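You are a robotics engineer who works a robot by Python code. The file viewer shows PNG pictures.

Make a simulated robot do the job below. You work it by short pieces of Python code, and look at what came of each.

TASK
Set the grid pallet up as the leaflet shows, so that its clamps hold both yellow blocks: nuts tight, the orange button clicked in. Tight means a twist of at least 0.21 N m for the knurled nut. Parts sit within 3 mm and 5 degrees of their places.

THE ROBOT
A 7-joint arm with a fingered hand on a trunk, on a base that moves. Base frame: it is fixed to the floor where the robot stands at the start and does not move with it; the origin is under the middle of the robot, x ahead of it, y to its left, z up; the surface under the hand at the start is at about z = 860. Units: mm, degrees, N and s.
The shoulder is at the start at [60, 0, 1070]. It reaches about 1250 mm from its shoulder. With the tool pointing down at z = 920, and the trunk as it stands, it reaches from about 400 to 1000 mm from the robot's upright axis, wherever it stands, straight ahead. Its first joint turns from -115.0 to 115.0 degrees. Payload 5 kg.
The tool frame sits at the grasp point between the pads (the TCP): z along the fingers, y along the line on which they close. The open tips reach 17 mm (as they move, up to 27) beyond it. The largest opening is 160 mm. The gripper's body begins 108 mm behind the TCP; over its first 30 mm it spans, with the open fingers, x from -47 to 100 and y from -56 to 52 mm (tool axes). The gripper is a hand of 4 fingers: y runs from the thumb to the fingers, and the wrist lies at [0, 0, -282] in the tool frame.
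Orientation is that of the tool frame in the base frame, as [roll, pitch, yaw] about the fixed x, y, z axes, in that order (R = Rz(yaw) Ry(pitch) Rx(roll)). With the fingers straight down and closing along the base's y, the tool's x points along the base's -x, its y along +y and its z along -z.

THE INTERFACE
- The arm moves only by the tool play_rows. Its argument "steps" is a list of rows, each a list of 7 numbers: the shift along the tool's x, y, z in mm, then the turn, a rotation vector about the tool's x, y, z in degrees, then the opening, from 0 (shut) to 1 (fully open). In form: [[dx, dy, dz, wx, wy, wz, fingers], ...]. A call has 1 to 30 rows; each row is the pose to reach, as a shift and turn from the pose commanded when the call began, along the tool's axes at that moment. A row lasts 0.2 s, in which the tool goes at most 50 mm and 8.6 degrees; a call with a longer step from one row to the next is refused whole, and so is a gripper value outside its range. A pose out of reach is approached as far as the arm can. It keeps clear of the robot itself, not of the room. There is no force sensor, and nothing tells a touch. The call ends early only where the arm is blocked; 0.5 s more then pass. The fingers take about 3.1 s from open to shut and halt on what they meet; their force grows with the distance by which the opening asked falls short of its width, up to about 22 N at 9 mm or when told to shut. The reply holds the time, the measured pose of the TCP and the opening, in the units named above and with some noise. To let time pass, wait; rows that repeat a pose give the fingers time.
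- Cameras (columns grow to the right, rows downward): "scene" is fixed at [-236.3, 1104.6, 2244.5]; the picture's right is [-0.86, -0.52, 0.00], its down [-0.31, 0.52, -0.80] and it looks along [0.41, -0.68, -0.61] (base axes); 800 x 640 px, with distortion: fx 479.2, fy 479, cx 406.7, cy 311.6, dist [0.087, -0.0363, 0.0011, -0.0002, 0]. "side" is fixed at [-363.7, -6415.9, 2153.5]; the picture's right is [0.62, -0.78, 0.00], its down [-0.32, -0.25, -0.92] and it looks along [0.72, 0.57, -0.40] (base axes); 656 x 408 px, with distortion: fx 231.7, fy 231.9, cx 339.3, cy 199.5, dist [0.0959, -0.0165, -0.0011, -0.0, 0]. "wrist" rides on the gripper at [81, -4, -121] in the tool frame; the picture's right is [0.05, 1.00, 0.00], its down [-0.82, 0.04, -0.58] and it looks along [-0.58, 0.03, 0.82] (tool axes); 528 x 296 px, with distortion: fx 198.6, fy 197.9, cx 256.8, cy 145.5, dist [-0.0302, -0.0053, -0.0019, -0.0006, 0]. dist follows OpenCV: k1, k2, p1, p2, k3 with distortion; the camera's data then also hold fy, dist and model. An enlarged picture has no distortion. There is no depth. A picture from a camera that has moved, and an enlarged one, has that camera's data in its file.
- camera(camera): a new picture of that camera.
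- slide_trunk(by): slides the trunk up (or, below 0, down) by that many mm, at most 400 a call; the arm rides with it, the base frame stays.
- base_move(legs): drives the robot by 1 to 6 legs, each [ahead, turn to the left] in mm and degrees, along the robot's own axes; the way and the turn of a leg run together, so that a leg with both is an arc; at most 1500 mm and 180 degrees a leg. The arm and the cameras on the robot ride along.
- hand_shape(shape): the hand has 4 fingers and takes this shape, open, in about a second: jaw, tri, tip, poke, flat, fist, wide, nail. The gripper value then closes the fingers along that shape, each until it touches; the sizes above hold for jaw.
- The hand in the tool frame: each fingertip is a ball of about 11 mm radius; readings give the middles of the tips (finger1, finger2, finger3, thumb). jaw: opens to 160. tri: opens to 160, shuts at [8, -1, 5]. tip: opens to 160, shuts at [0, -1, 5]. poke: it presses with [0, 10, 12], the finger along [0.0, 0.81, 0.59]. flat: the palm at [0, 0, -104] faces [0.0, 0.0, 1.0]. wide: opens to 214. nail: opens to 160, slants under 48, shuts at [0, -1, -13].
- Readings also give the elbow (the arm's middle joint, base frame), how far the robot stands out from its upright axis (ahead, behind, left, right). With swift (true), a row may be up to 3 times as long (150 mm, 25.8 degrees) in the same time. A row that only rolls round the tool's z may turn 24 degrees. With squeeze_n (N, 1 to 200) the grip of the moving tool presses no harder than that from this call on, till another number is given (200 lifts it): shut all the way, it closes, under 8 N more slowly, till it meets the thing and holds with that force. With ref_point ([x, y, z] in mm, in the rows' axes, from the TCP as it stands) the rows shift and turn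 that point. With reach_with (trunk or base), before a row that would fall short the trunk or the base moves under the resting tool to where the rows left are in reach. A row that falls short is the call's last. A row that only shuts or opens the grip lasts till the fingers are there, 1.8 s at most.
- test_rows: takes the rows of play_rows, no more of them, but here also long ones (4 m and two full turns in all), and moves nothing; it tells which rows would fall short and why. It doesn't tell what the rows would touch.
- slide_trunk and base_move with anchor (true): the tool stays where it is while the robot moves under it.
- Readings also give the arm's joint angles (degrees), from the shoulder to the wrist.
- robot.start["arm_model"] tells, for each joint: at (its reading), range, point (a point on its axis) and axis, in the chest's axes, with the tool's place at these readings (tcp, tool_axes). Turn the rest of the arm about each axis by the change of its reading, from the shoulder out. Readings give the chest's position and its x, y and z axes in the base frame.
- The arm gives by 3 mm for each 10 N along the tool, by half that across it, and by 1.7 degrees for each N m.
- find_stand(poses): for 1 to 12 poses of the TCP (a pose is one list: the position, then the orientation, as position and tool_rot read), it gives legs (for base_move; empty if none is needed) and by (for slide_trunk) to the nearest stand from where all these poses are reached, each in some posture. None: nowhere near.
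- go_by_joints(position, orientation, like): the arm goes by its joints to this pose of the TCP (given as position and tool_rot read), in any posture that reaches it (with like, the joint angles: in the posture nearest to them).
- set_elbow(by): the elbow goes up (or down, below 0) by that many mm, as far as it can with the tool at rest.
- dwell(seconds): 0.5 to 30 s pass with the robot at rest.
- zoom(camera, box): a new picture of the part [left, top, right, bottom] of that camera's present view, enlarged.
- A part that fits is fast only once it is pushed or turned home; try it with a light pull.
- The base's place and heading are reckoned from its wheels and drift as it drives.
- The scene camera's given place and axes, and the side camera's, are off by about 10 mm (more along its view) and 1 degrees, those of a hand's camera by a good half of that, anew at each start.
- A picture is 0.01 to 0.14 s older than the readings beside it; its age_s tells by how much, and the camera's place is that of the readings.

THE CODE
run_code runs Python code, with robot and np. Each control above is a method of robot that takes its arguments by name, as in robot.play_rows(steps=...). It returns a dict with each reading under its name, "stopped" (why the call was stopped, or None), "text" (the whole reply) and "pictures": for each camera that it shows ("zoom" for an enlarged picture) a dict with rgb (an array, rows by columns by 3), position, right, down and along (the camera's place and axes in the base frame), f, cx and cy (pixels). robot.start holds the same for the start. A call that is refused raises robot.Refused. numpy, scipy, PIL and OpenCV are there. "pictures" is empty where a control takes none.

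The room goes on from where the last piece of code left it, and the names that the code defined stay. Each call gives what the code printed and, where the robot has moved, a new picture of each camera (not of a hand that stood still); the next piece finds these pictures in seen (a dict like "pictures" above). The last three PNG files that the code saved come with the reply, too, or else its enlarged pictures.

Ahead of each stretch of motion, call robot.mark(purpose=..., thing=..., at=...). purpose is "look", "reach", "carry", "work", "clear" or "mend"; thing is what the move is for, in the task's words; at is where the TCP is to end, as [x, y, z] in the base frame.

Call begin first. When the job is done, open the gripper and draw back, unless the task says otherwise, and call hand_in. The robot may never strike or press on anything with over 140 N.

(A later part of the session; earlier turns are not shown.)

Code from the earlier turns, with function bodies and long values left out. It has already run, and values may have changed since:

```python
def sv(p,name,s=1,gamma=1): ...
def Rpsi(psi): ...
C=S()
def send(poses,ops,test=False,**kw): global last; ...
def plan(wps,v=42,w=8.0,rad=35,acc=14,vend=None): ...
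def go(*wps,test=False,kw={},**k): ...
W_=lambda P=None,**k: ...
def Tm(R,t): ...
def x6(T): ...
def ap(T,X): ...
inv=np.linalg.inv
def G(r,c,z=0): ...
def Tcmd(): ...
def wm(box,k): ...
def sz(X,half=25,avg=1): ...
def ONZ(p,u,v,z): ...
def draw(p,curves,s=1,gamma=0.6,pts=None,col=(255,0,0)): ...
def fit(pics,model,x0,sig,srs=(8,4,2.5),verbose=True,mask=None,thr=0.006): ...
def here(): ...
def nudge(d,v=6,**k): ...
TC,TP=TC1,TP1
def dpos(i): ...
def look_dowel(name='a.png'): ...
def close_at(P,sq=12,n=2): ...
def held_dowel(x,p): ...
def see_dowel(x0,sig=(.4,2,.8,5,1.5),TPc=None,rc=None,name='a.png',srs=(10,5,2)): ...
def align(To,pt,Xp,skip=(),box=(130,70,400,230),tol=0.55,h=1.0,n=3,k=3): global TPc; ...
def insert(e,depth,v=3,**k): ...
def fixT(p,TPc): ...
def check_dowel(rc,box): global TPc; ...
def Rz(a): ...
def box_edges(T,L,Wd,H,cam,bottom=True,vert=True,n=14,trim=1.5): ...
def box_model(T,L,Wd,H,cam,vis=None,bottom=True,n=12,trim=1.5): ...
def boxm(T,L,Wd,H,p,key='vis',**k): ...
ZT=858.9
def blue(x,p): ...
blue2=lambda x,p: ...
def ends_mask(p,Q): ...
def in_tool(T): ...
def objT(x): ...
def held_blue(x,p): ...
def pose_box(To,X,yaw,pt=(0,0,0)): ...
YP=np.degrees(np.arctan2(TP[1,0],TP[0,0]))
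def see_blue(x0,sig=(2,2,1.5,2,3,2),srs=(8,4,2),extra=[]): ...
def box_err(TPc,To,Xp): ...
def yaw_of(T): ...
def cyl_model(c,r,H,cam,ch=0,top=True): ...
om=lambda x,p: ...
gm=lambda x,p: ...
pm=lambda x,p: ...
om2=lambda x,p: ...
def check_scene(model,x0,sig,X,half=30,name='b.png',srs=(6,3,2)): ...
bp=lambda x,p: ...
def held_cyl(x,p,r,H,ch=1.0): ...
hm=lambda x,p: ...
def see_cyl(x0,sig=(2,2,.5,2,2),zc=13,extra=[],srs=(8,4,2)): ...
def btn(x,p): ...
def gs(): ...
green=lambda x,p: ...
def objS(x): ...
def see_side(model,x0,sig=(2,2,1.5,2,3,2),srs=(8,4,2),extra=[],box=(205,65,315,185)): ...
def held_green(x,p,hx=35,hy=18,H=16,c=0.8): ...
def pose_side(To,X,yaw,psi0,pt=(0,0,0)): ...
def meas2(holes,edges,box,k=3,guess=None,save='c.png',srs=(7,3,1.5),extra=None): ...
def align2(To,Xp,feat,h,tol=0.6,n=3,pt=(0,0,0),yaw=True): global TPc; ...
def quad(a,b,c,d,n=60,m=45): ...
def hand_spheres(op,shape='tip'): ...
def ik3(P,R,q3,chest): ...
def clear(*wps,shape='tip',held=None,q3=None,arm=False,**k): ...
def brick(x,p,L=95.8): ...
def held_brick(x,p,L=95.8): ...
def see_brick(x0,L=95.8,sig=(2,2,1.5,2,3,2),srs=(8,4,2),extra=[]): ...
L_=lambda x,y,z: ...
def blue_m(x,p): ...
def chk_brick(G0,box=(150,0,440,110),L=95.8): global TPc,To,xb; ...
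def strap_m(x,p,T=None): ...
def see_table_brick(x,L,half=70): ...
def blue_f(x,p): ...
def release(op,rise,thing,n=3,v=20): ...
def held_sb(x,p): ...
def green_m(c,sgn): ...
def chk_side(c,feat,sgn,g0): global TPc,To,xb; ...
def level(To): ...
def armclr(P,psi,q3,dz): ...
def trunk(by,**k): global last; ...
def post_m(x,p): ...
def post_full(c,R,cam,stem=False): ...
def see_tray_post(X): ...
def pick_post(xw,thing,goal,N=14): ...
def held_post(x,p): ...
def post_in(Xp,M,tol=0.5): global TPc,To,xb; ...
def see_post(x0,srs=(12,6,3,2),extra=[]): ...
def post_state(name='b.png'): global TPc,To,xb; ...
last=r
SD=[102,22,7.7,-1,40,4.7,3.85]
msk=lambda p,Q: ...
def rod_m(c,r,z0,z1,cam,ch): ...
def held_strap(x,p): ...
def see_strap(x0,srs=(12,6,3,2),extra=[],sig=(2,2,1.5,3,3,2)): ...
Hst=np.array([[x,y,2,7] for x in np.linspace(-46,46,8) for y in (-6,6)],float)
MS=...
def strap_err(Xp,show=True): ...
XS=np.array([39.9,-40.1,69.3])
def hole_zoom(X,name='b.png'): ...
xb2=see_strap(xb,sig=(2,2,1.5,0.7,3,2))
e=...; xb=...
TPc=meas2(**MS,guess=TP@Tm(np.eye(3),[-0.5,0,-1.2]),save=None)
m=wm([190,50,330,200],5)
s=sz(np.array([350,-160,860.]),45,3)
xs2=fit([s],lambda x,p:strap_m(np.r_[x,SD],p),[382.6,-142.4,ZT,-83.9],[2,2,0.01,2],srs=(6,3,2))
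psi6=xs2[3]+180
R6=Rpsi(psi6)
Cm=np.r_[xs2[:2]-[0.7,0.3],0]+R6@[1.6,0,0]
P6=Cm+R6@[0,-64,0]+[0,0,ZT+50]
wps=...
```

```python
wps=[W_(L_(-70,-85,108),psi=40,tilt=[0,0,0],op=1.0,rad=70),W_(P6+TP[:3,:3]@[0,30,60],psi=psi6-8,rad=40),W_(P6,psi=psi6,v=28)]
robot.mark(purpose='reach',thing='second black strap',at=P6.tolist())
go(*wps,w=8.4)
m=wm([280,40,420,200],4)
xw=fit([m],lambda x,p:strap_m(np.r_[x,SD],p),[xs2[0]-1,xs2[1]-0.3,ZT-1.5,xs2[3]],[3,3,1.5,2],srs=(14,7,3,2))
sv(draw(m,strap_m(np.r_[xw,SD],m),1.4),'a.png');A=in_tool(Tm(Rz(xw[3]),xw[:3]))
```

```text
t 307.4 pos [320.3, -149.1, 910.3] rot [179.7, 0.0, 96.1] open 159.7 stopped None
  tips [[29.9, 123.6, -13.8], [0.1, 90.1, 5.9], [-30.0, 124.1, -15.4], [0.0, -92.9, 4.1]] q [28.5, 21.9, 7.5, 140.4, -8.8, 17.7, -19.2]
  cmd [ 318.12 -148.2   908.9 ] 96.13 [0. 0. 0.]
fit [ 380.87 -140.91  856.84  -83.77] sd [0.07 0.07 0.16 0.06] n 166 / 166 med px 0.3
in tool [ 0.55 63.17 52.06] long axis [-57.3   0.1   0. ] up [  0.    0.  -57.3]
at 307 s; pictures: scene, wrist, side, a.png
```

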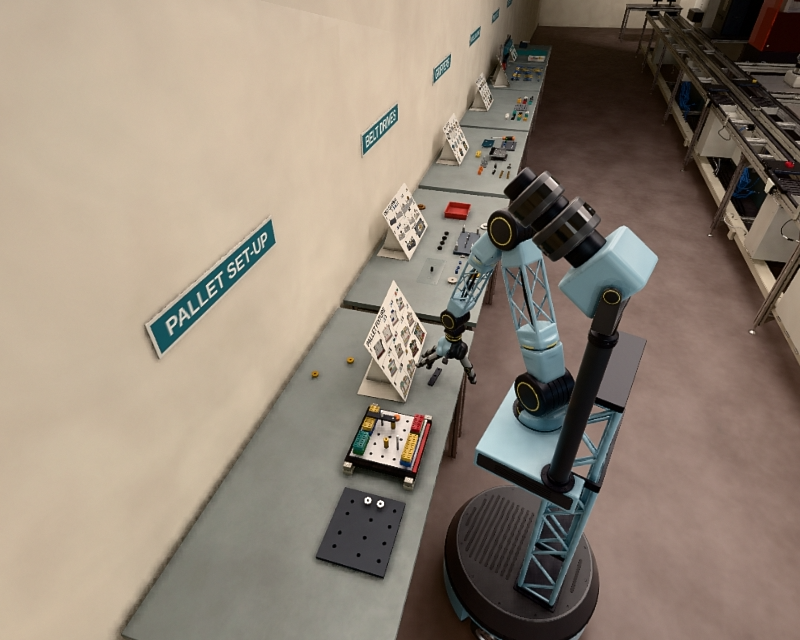

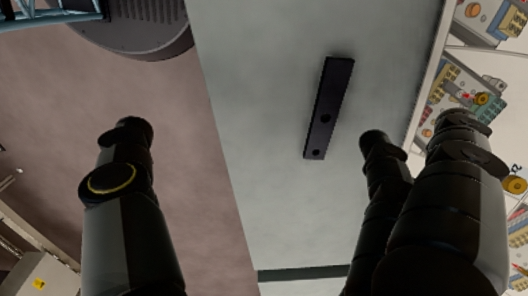

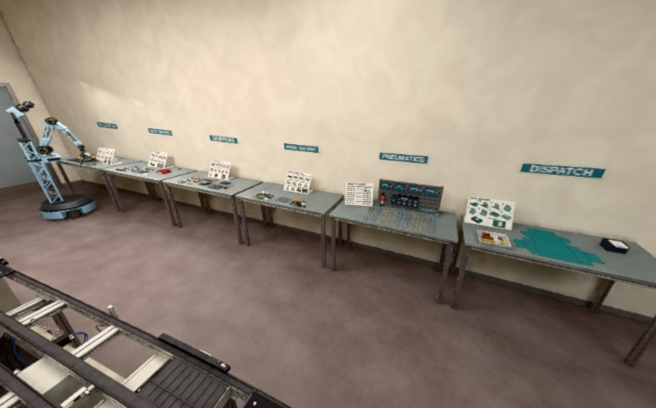

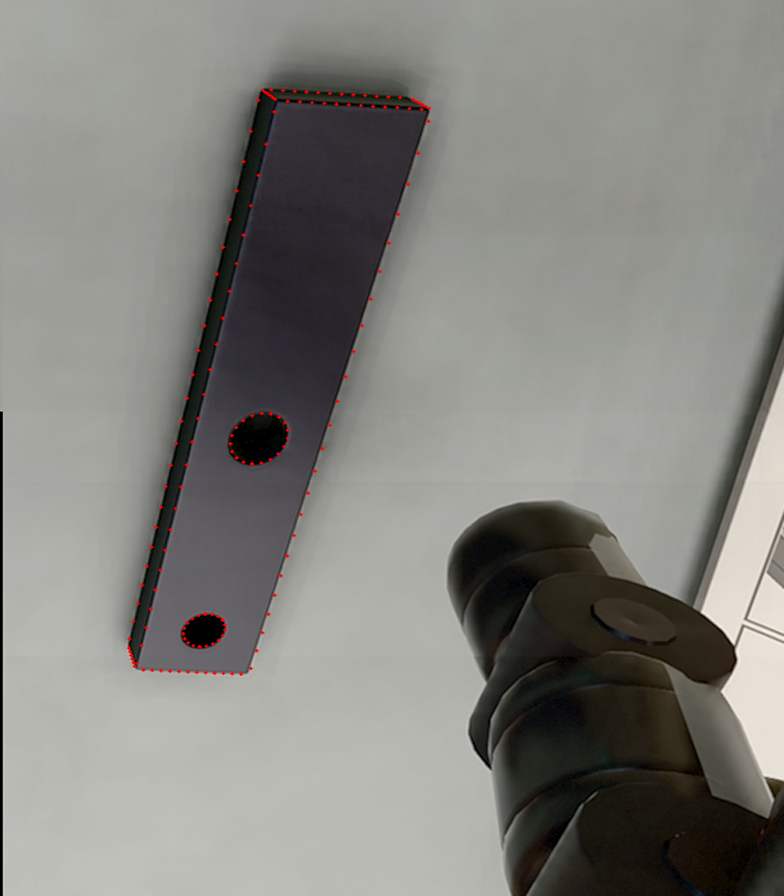

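```python
Pa=C.P+C.R@[2.0,0,0];Pa[2]=877.1
Pb=Pa+C.R@[0,-17,0]+[0,0,0.6];Pc=Pb+C.R@[0,21,0]+[0,0,2]
robot.mark(purpose='work',thing='second black strap',at=Pb.tolist())
poses,ops=plan([W_(Pa,v=16)])
for u in np.linspace(0,1,12)[1:]:
    poses.append((Pa+(Pb-Pa)*(3*u*u-2*u**3),C.psi,C.tilt));ops.append(1+(58/160-1)*u)
send(poses,ops)
m=wm([205,45,335,200],4)
g=ap(Tcmd(),[-1.5,20,21])
xw=fit([m],lambda x,p:strap_m(np.r_[x,SD],p),[g[0],g[1],856.8,xw[3]],[4,4,1.0,4],srs=(24,14,7,3,2))
sv(draw(m,strap_m(np.r_[xw,SD],m),1.4),'a.png');A=in_tool(Tm(Rz(xw[3]),xw[:3]));print(ap(inv(TP),xw[:3]))
```

```text
t 316.9 pos [301.9, -147.1, 879.4] rot [179.7, 0.0, 96.1] open 63.1 stopped None
  tips [[30.3, 112.4, -4.3], [0.5, 34.2, 1.2], [-30.2, 112.7, -6.2], [-0.1, -35.5, -6.7]] q [27.4, 25.5, 5.3, 142.6, -10.4, 11.9, -18.4]
  cmd [ 301.   -148.03  877.7 ] 96.13 [0. 0. 0.]
fit [ 321.75 -148.47  857.3   -83.89] sd [0.04 0.06 0.11 0.04] n 166 / 166 med px 0.29
in tool [-2.66 20.58 20.4 ] long axis [-57.3   -0.02   0.  ] up [  0.    0.  -57.3]
[-134.22 -359.02  -55.92]
at 317 s; pictures: scene, wrist, side, a.png
```

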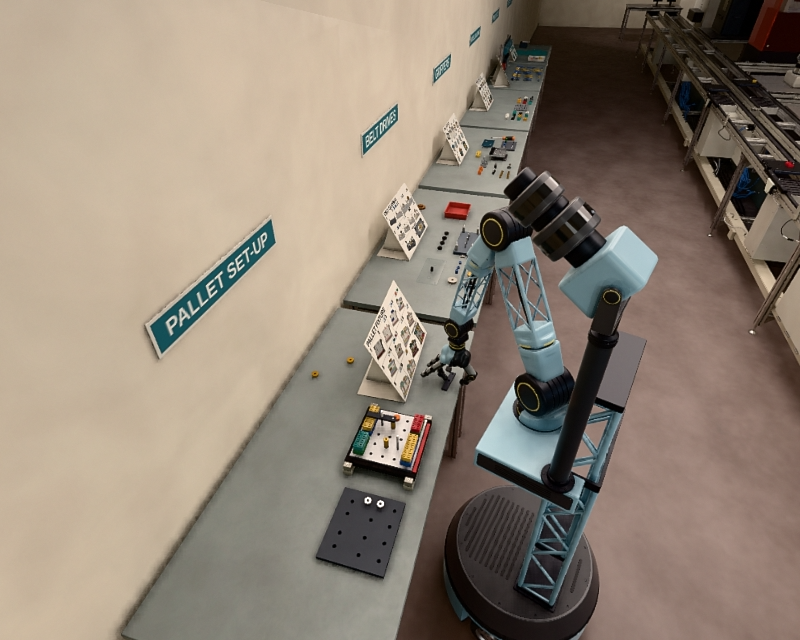

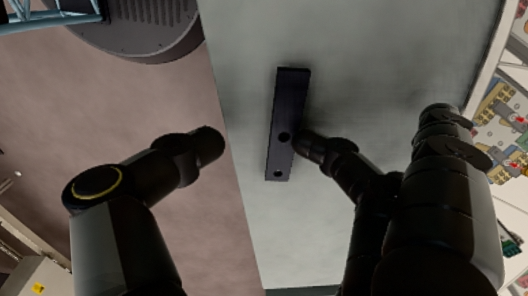

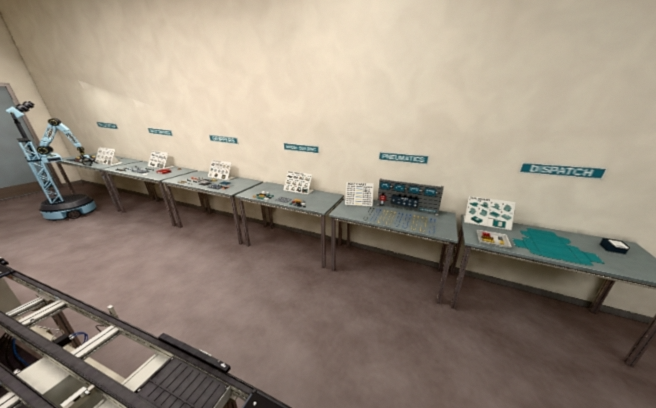

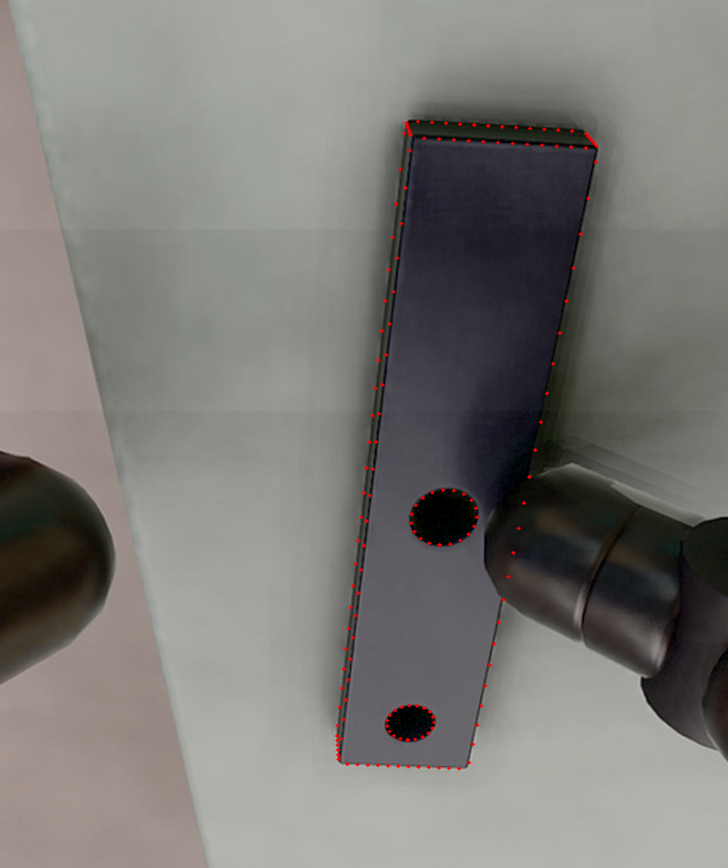

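```python
Pc=C.P+C.R@[-0.5,21.6,0]+[0,0,1]
robot.mark(purpose='reach',thing='second black strap',at=(Pc-[0,0,21]).tolist())
go(W_(Pc,op=0.2,v=9))
m=wm([205,45,315,195],5)
xw=fit([m],lambda x,p:strap_m(np.r_[x,SD],p),xw,[3,3,1.5,2],srs=(14,7,3,2))
sv(draw(m,strap_m(np.r_[xw,SD],m),1.2),'a.png');A=in_tool(Tm(Rz(xw[3]),xw[:3]))
clear(W_(np.r_[C.P[:2],858.5]),shape='nail')
```

```text
t 318.0 pos [324.1, -144.9, 880.8] rot [179.8, 0.0, 96.1] open 45.2 stopped None
  tips [[30.0, 124.1, -14.4], [0.4, 29.8, -11.7], [-30.4, 123.7, -14.8], [-0.8, -32.3, -14.1]] q [26.1, 26.3, 5.5, 140.1, -9.8, 13.7, -17.5]
  cmd [ 322.53 -146.22  878.7 ] 96.13 [0. 0. 0.]
fit [ 320.18 -149.93  857.25  -83.74] sd [0.03 0.05 0.1  0.04] n 136 / 136 med px 0.26
in tool [-3.44 -2.74 21.45] long axis [-57.3    0.12   0.  ] up [  0.    0.  -57.3]
3 rows {'leaflet': (3, 2, [30.0, 125.0, -15.0]), 'stud11': (295, 2, [85.0, -5.0, -125.0]), 'stud33': (256, 1, [85.0, -5.0, -125.0]), 'postA': (305, 1, [85.0, -5.0, -125.0]), 'postB': (233, 2, [85.0, -5.0, -125.0]), 'wall': (477, 2)} fingers at end 32
at 318 s; pictures: scene, wrist, side, a.png
```

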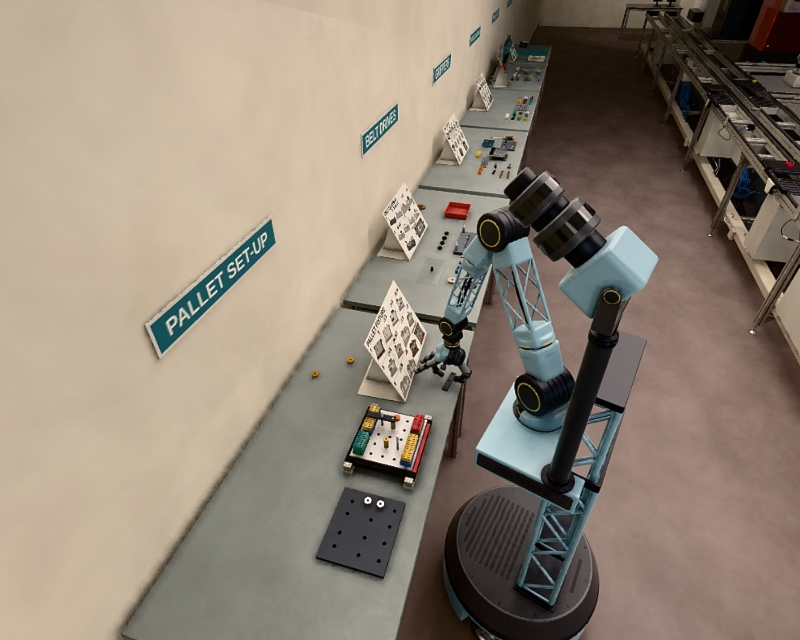

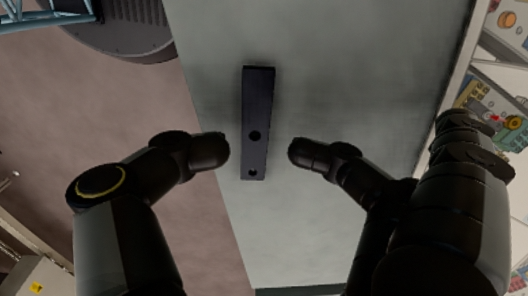

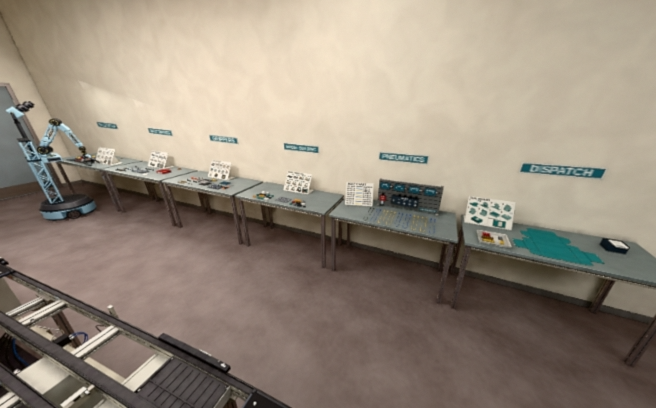

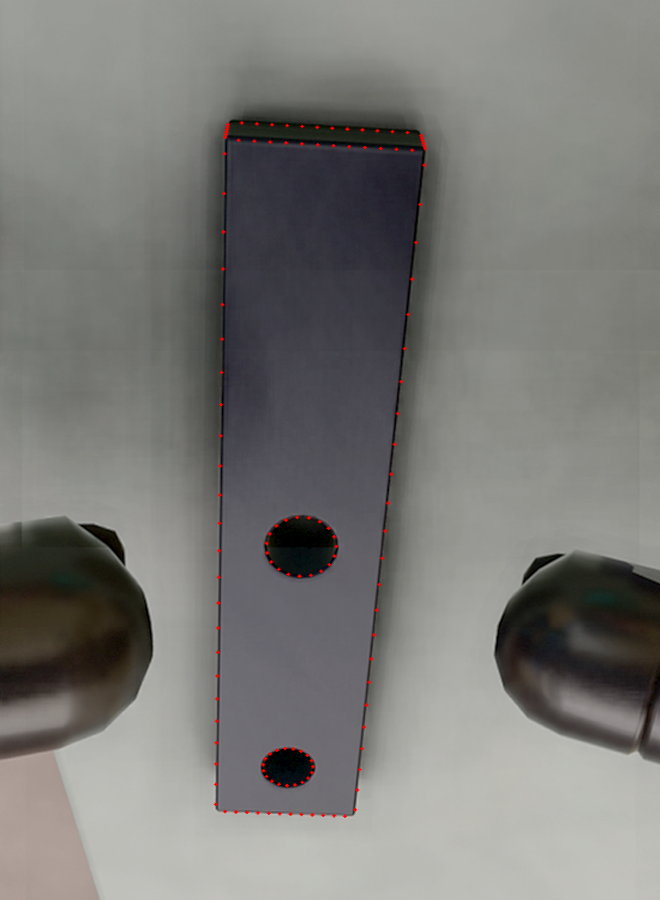

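```python
P=C.P+C.R@[-0.8,-1.6,0];P[2]=857.5
go(W_(np.r_[P[:2],864],v=10,rad=2),W_(P,v=4))
x_a=see_strap([-2.5,-1,0.5,0,0,0],sig=(2,2,1.5,0.7,3,2))
assert last['opening']<40 and abs(x_a[1]+1)<2.5 and x_a[2]<1.6
send([here()]*2,[0,0],squeeze_n=12)
robot.mark(purpose='carry',thing='second black strap',at=ap(TP,G(1,1,46)).tolist())
P0=C.P.copy();send([(P0+[0,0,z],C.psi,C.tilt) for z in (3,8,16,24,28)],[0]*5)
xb=see_strap([-2.6,-1.9,5.9,0,-0.5,0],sig=(2,2,1.5,0.7,3,2))
```

```text
t 319.3 pos [323.1, -147.1, 858.3] rot [179.8, 0.0, 96.1] open 31.4 stopped None
  tips [[30.0, 124.1, -14.4], [0.0, 27.0, -11.8], [-30.1, 123.7, -14.0], [0.1, -29.5, -14.3]] q [25.2, 29.2, 4.3, 140.0, -10.4, 10.8, -17.2]
  cmd [ 321.03 -147.18  857.5 ] 96.13 [0. 0. 0.]
fit [-2.06 -1.96  0.87  0.1  -0.3  -0.08] sd [0.11 0.08 0.17 0.61 0.17 0.04] n 98 / 110 med px 0.29
t 321.0 pos [324.4, -147.4, 860.9] rot [179.3, 0.0, 96.0] open 15.1 stopped None
  tips [[29.8, 112.3, -6.2], [0.8, 15.6, -11.6], [-30.0, 114.6, -7.0], [-0.2, -21.6, -14.2]] q [25.5, 28.9, 4.5, 140.3, -10.4, 10.5, -17.3]
  cmd [ 321.03 -147.18  857.5 ] 96.13 [0. 0. 0.]
t 322.5 pos [323.1, -146.3, 887.3] rot [179.8, 0.0, 96.0] open 11.8 stopped None
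  tips [[30.4, 99.2, 1.4], [-0.1, 15.2, -11.5], [-29.4, 101.2, 0.6], [0.0, -21.2, -13.3]] q [26.7, 25.4, 6.0, 140.2, -9.6, 14.6, -17.9]
  cmd [ 321.03 -147.18  885.5 ] 96.13 [0. 0. 0.]
fit [-1.89 -2.14  5.23  0.4  -0.73 -0.11] sd [0.09 0.07 0.17 0.55 0.15 0.04] n 110 / 110 med px 0.26
at 322 s; pictures: scene, wrist, side, a.png
```

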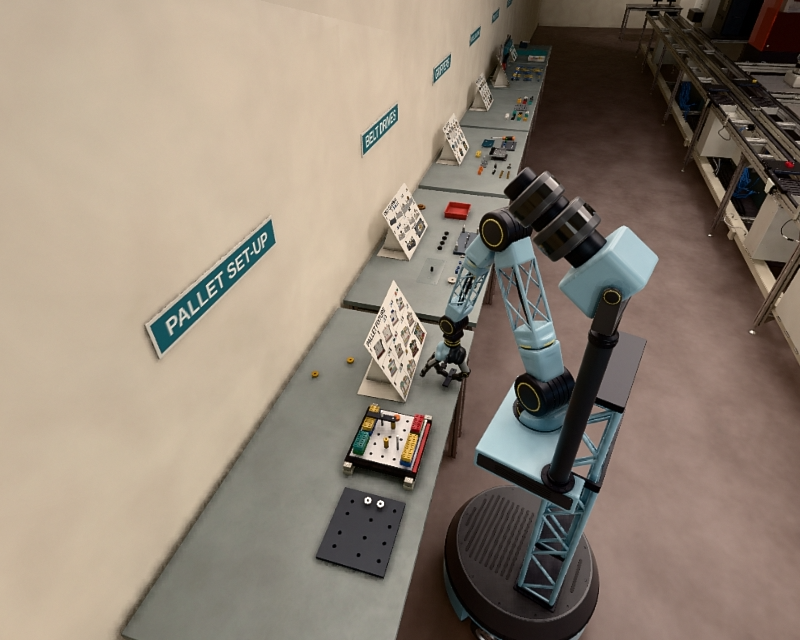

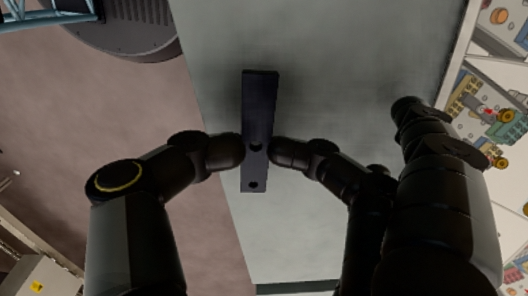

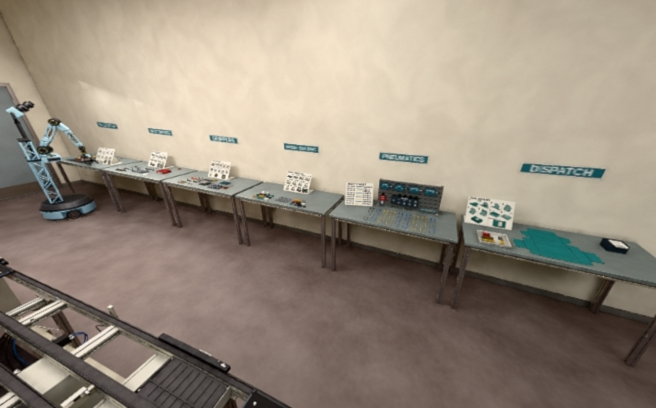

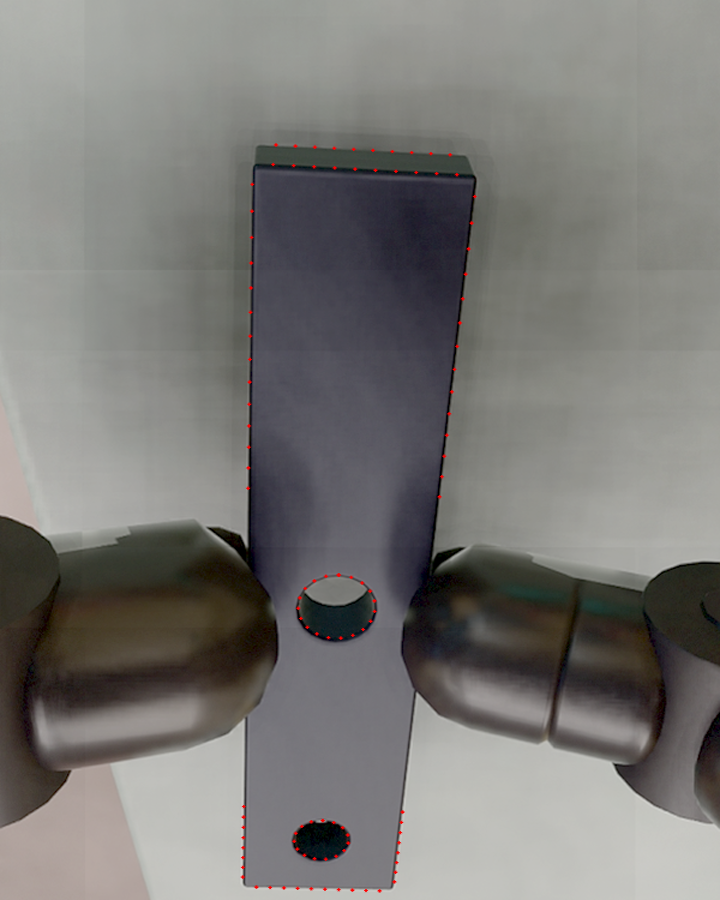

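```python
To=objS(xb)
tg=pose_side(To,ap(TP,G(1,1,75))-[0.9,0.3,1.4],YP,195.5);print(tg)
wps=[W_(L_(-105,-320,60),psi=112,rad=50),W_(L_(-70,-180,106),psi=150,rad=70),W_(L_(-45,10,102),psi=192,tilt=tg['tilt'],rad=30),W_(tg['P']+[0,0,4],psi=tg['psi'],rad=3,v=20),W_(tg['P'],v=6)]
clear(*wps,shape='nail',held=(14,Hst),arm=True,w=7.5,v=38,acc=10)
poses,ops=plan(wps,w=7.5,v=38,acc=10);print(send(poses,ops,test=True)['text'])
print([round(np.linalg.norm(p[0]+[0,0,282]-[-60,1,1170])) for p in poses])
```

```text
{'P': array([302.56, 262.46, 992.09]), 'psi': np.float64(195.41301983203172), 'tilt': array([-0.4 ,  0.73,  0.  ])}
19 rows {'leaflet': (19, 0, [30.0, 125.0, -15.0]), 'stud11': (-2, 18, [-7.0, -6.0, 2.0]), 'stud33': (25, 11, [-30.0, 95.0, 4.0]), 'postA': (18, 18, [-46.0, -6.0, 2.0]), 'postB': (37, 11, [-30.0, 95.0, 4.0]), 'wall': (431, 7), 'arm': (222, 0, [26.0, 25.0, 6.0, 140.0, -10.0, 15.0, -19.0])} fingers at end 0
every row is in reach
fingertips at the last pose, as now bent (base frame): [[249.0, 350.0, 993.0], [300.0, 278.0, 1005.0], [306.0, 368.0, 993.0], [310.0, 243.0, 1006.0]]
[409, 410, 412, 416, 417, 414, 413, 414, 415, 417, 419, 423, 430, 438, 447, 453, 457, 459, 459]
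at 322 s; pictures: scene, wrist, side
```

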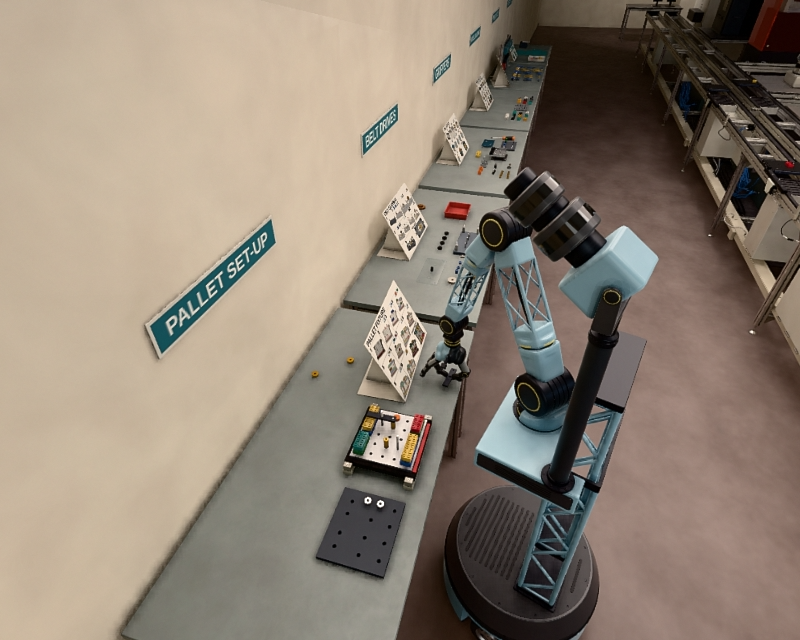

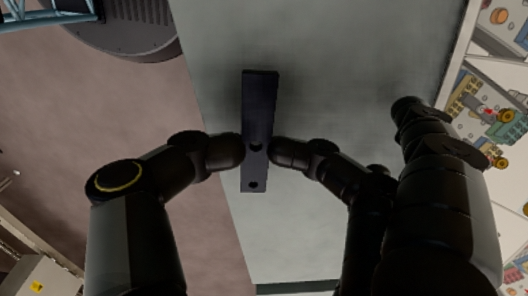

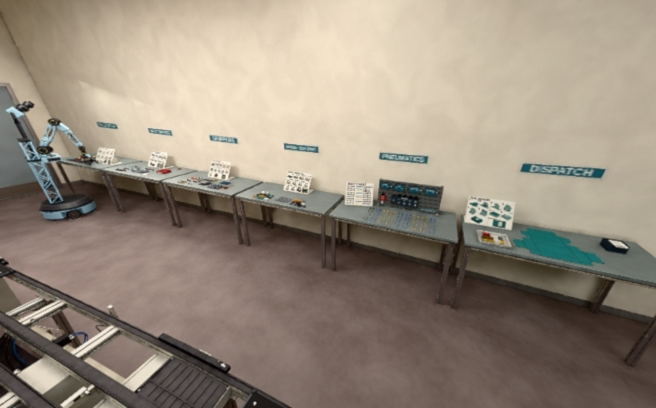

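```python
go(*wps,w=7.5,v=38,acc=10)
xb=see_strap(xb,sig=(2,2,1.5,0.7,3,2));To=objS(xb)
MS2=dict(holes=[(1,4),(1,3),(1,2),(1,0)],edges=[([-100,105,0],[-20,105,0]),([70,105,0],[100,105,0]),([-55,-105,0],[-10,-105,0])],box=(105,25,345,200),k=4)
TPc=meas2(**MS2,guess=TP@Tm(np.eye(3),[-1,0,-1.5]))
XS=np.array([-40.15,40.1,69.3])
def strap_err(Xp,show=True):
    A=inv(TPc)@Tcmd()@To;e=A[:3,3]-Xp;yw=(np.degrees(np.arctan2(A[1,0],A[0,0]))+90)%180-90
    if show: print('strap err',e,'yaw',round(yw,2),'up',A[:2,2]*57.3,'end hole',ap(A,[-40,0,0]))
    return e,yw
e,yw=strap_err(XS)
```

```text
t 326.7 pos [304.1, 262.0, 992.2] rot [179.4, -0.9, -164.4] open 11.2 stopped None
  tips [[29.5, 96.2, 4.0], [-0.1, 15.2, -11.5], [-29.6, 94.7, 4.3], [-0.4, -21.8, -12.8]] q [1.2, 18.8, 40.7, 133.1, -20.2, 34.7, -50.6]
  cmd [302.56 262.46 992.09] 195.41 [-0.4   0.73  0.  ]
fit [-1.99 -2.27  5.24  0.72 -0.89 -0.13] sd [0.09 0.08 0.15 0.58 0.16 0.05] n 110 / 110 med px 0.27
fit [ 0.7   0.46  1.43 -0.02 -0.25 -0.11] sd [0.05 0.04 0.1  0.07 0.13 0.04] n 174 / 174 med px 0.02
strap err [-0.16 -0.85  4.55] yaw 0.13 up [0.09 0.3 ] end hole [-0.31 39.35 73.79]
at 327 s; pictures: scene, wrist, side, a.png, c.png
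```

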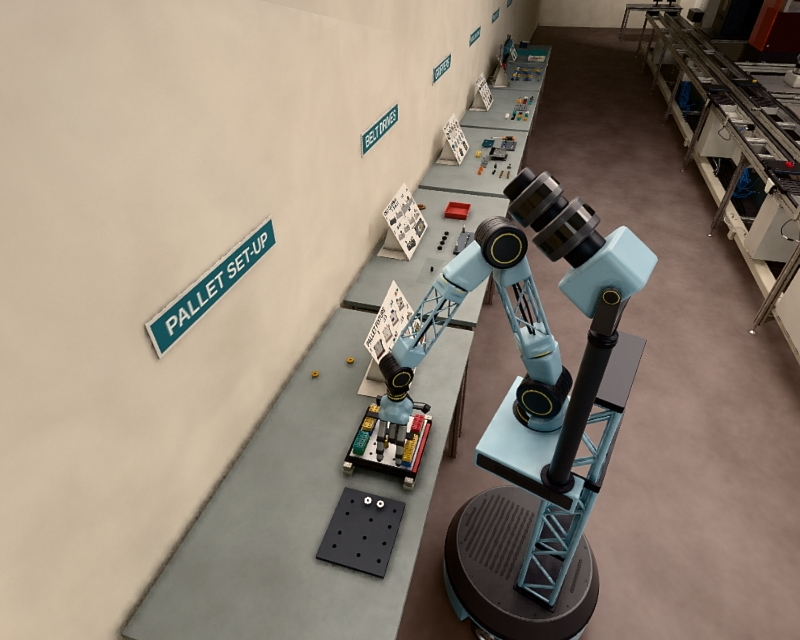

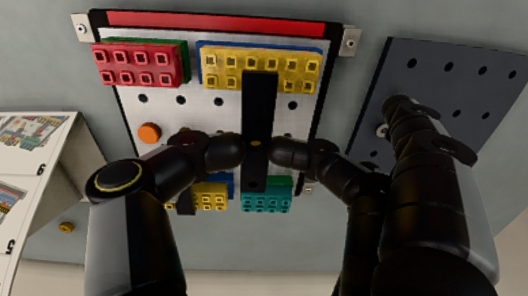

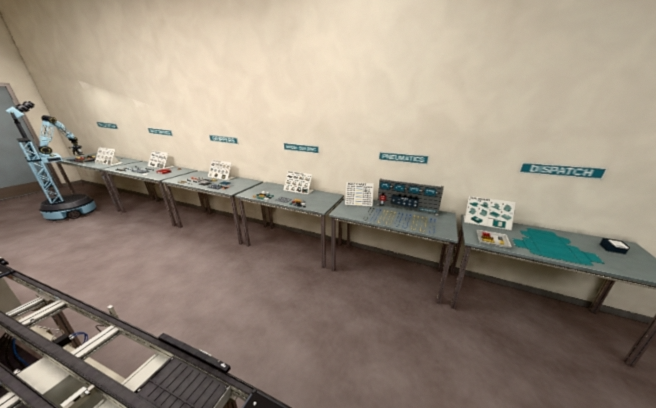

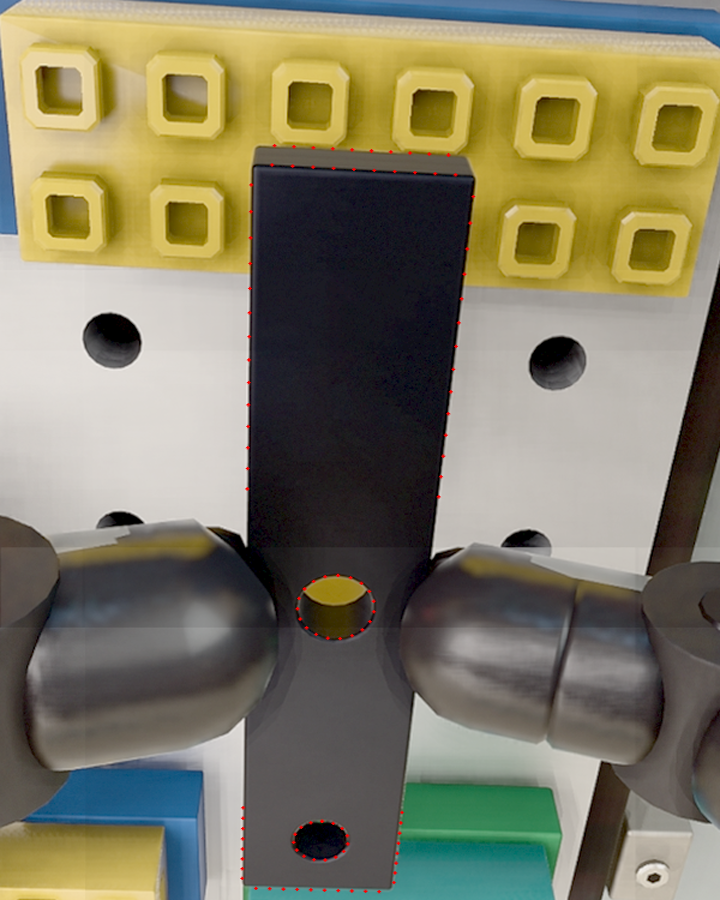

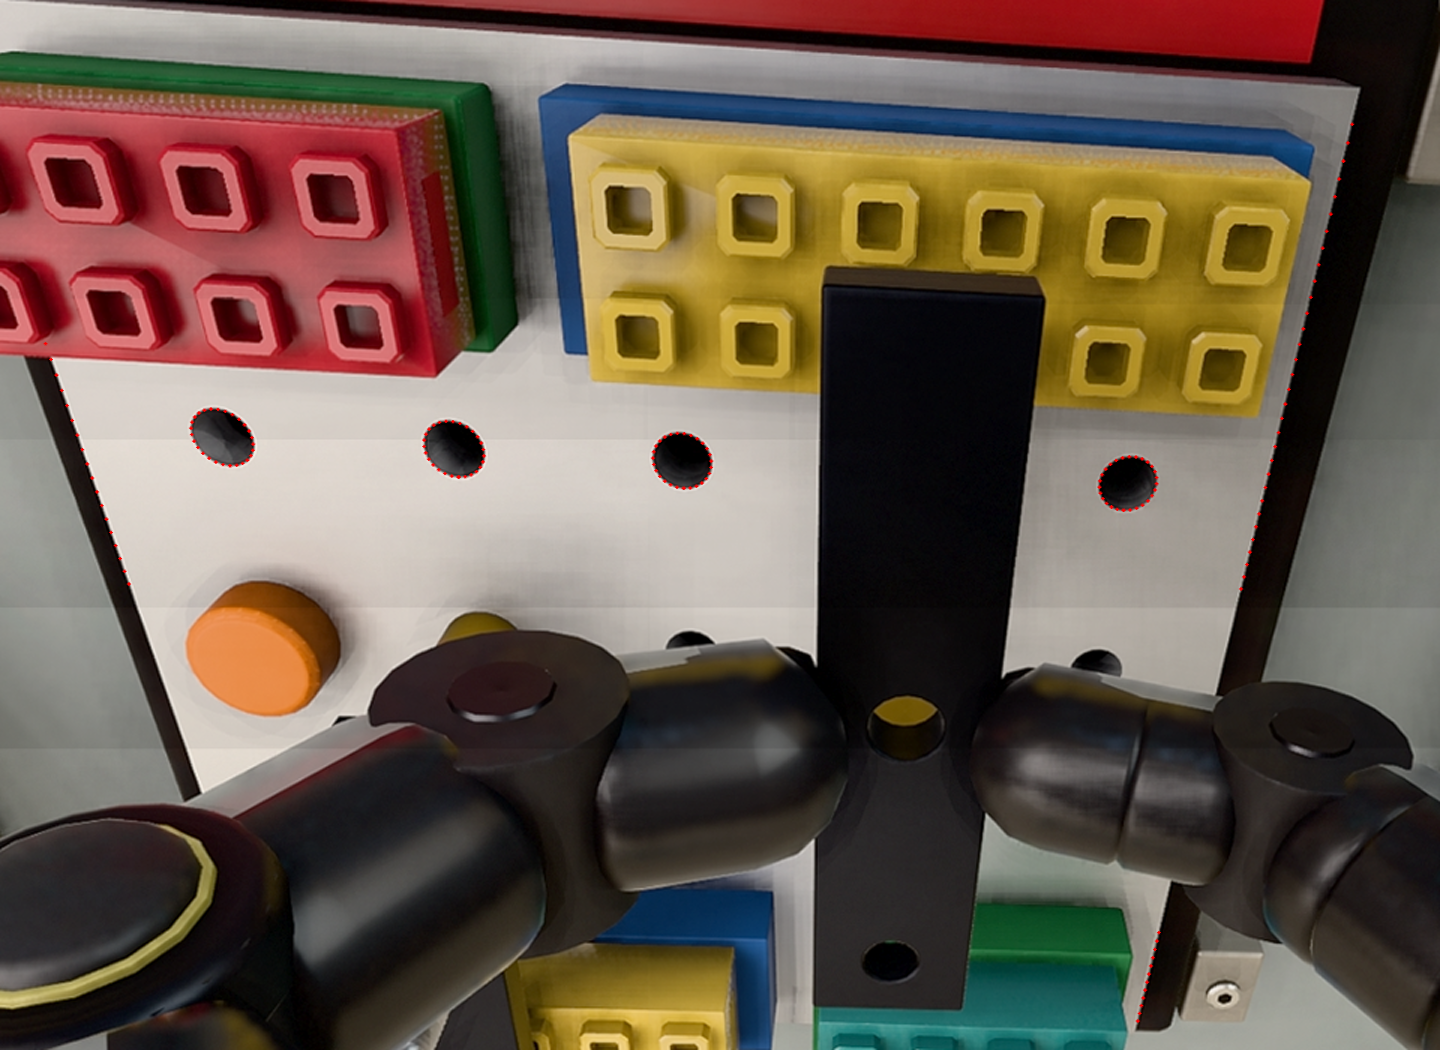

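```python
def strap_state():
    global TPc,xb,To
    TPc=meas2(**MS2,guess=TPc,save=None);x2=see_strap(xb,sig=(2,2,1.5,0.7,3,2));ok=abs(x2[2]-xb[2])<0.8 and abs(x2[4]-xb[4])<2
    xb=x2;To=objS(xb);e,yw=strap_err(XS);return e,yw,ok
go(W_(C.P+TP[:3,:3]@[-e[0],-e[1],1.8-e[2]],psi=C.psi+0.4,v=3))
e,yw,ok=strap_state()
if np.hypot(e[0],e[1])<0.9:
    d=TP[:3,:3]@[-0.7*e[0],-0.7*e[1],0]
    go(W_(C.P+d+[0,0,-0.3],v=1,rad=0.2),W_(C.P+d+[0,0,-4-e[2]],v=2))
    e,yw,ok=strap_state()
    if ok:
        go(W_(C.P+TP[:3,:3]@[-0.5*e[0],-0.5*e[1],52.0-69.3-e[2]],v=5))
        e,yw,ok=strap_state()
hole_zoom(np.array([-0.86,40.6,49.4]))
```

```text
t 327.4 pos [303.2, 261.0, 989.7] rot [179.3, -0.9, -164.5] open 11.2 stopped None
  tips [[29.5, 96.2, 4.0], [-0.1, 15.2, -11.5], [-29.6, 94.7, 4.3], [-0.4, -21.8, -12.8]] q [0.9, 19.2, 40.4, 133.1, -20.6, 34.4, -50.2]
  cmd [302.49 263.31 989.33] 195.81 [-0.4   0.73  0.  ]
fit [-0.64  0.65  0.81 -0.12 -0.1   0.47] sd [0.05 0.04 0.1  0.06 0.13 0.04] n 174 / 174 med px 0.01
fit [-1.94 -2.36  5.34  1.01 -0.65 -0.04] sd [0.1  0.07 0.17 0.52 0.14 0.04] n 110 / 110 med px 0.46
strap err [ 1.04 -0.54  1.04] yaw -0.02 up [0.43 0.47] end hole [ 0.89 39.55 70.04]
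at 327 s; pictures: scene, wrist, side, a.png, b.png
```

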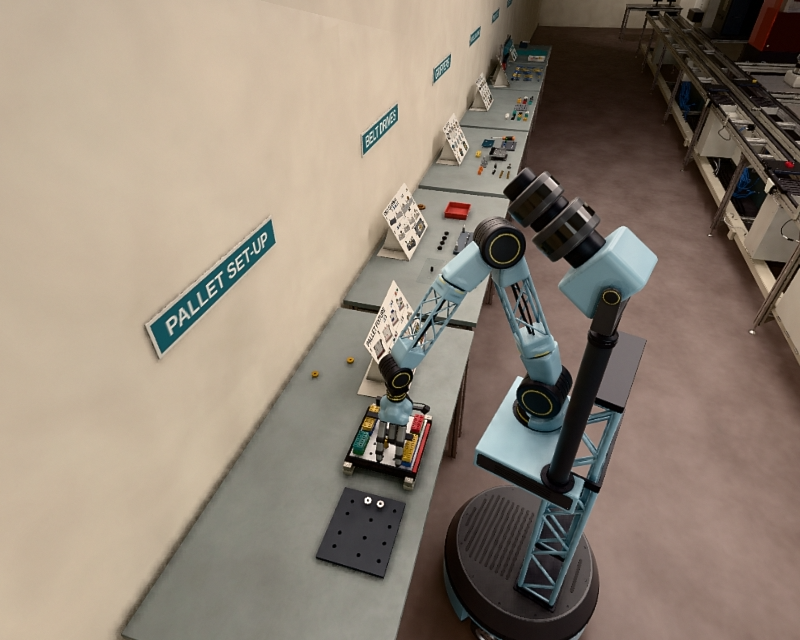

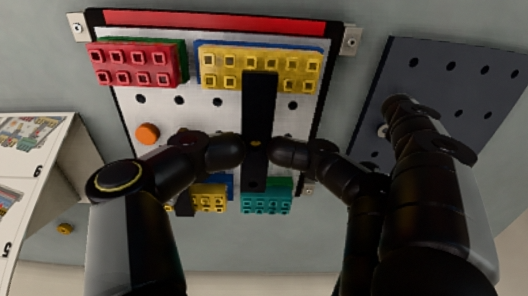

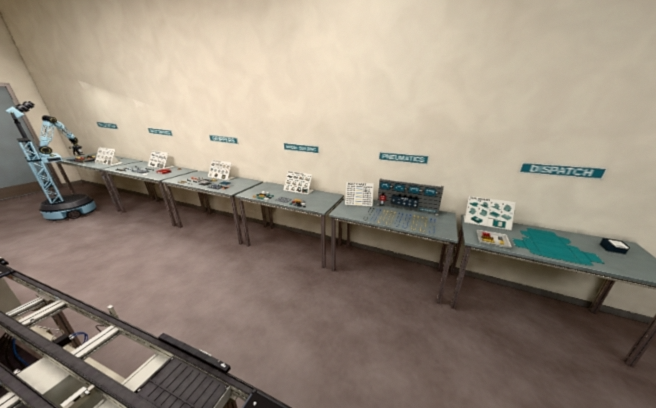

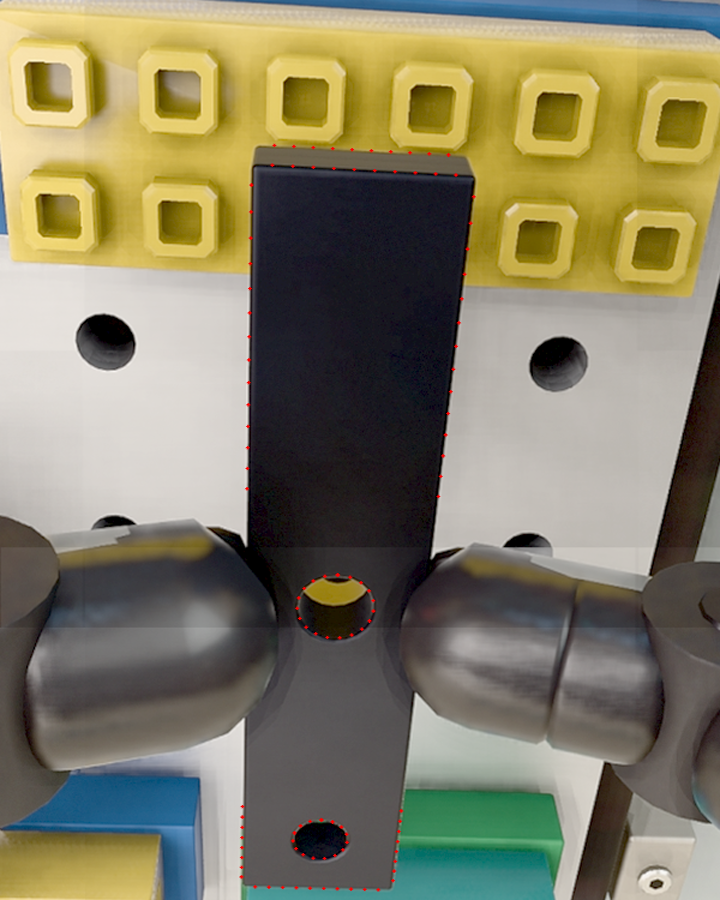

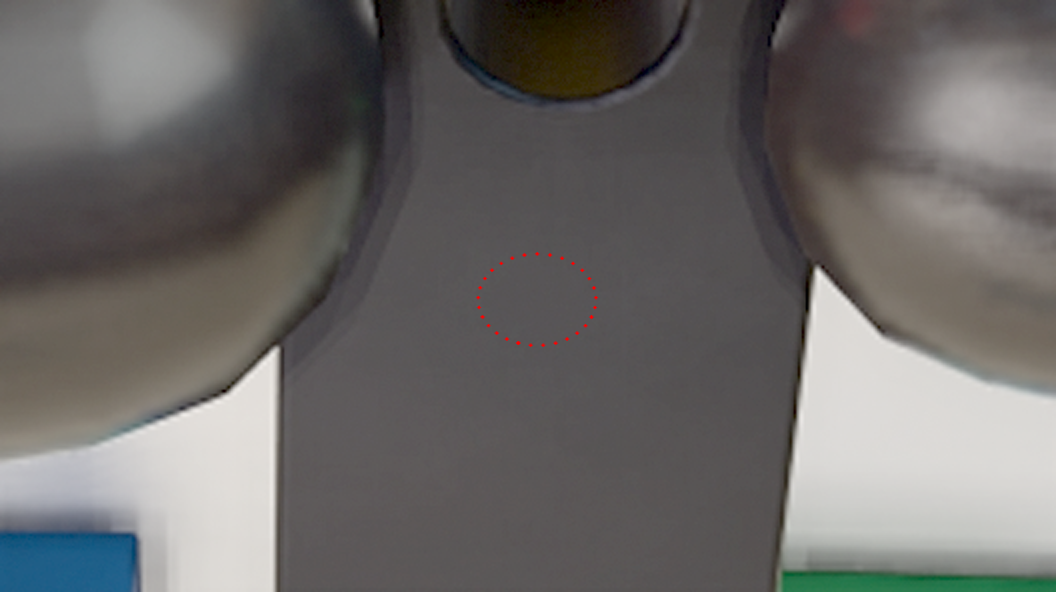

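```python
go(W_(C.P+TP[:3,:3]@[-0.85,0.45,0],psi=C.psi+0.6,v=3))
e,yw,ok=strap_state()
if np.hypot(e[0],e[1])<0.95:
    d=TP[:3,:3]@[-0.6*e[0],-0.6*e[1],0]
    go(W_(C.P+d+[0,0,-0.3],v=1,rad=0.2),W_(C.P+d+[0,0,-4-e[2]],v=2))
    e,yw,ok=strap_state()
    if ok:
        go(W_(C.P+TP[:3,:3]@[-0.5*e[0]-0.2,-0.5*e[1],52.0-69.3-e[2]],v=5))
        e,yw,ok=strap_state()
hole_zoom(np.array([-0.86,40.6,49.4]))
```

```text
t 328.0 pos [302.8, 264.1, 990.0] rot [179.5, -0.9, -163.4] open 11.2 stopped None
  tips [[29.5, 96.2, 4.0], [-0.1, 15.2, -11.5], [-29.6, 94.7, 4.3], [-0.4, -21.8, -12.8]] q [1.0, 19.2, 40.7, 133.1, -20.6, 34.6, -51.0]
  cmd [301.55 263.52 989.33] 196.41 [-0.4   0.73  0.  ]
fit [-0.01 -0.96 -0.96 -0.    0.01 -0.06] sd [0.05 0.04 0.1  0.06 0.13 0.04] n 174 / 174 med px 0.02
fit [-1.98 -2.41  5.23  1.33 -0.86 -0.01] sd [0.09 0.08 0.16 0.56 0.15 0.05] n 110 / 110 med px 0.26
strap err [0.22 0.8  2.12] yaw 0.61 up [0.21 0.78] end hole [ 0.07 41.32 71.26]
t 329.0 pos [303.8, 262.7, 984.7] rot [179.5, -0.9, -163.5] open 11.2 stopped None
  tips [[29.5, 96.2, 4.0], [-0.1, 15.2, -11.5], [-29.6, 94.7, 4.3], [-0.4, -21.8, -12.8]] q [0.5, 19.8, 40.1, 133.2, -21.5, 33.9, -50.3]
  cmd [301.55 263.02 983.22] 196.41 [-0.4   0.73  0.  ]
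fit [-0.31  0.33 -0.6   0.01  0.   -0.38] sd [0.05 0.04 0.1  0.06 0.12 0.04] n 173 / 174 med px 0.01
fit [-2.   -2.45  5.23  1.54 -0.88  0.02] sd [0.09 0.08 0.15 0.58 0.16 0.04] n 110 / 110 med px 0.31
strap err [ 0.12 -0.28 -3.41] yaw 0.96 up [0.18 1.  ] end hole [-0.04 40.49 65.76]
t 330.0 pos [303.4, 262.8, 970.2] rot [179.4, -0.9, -163.5] open 11.1 stopped None
  tips [[29.5, 96.2, 4.0], [-0.1, 15.2, -11.5], [-29.6, 94.7, 4.3], [-0.4, -21.8, -12.8]] q [-1.1, 21.2, 38.6, 133.7, -23.4, 32.2, -48.5]
  cmd [301.26 263.09 969.32] 196.41 [-0.4   0.73  0.  ]
fit [-0.06 -0.67 -0.2  -0.01  0.04 -0.02] sd [0.04 0.04 0.11 0.06 0.13 0.04] n 157 / 174 med px 0.02
fit [-2.09 -2.44  5.34  1.49 -1.24 -0.  ] sd [0.09 0.07 0.16 0.56 0.16 0.05] n 108 / 110 med px 0.31
strap err [ -0.13   0.55 -17.23] yaw 1.0 up [-0.22  0.94] end hole [-0.29 41.35 52.21]
at 330 s; pictures: scene, wrist, side, a.png, b.png
```

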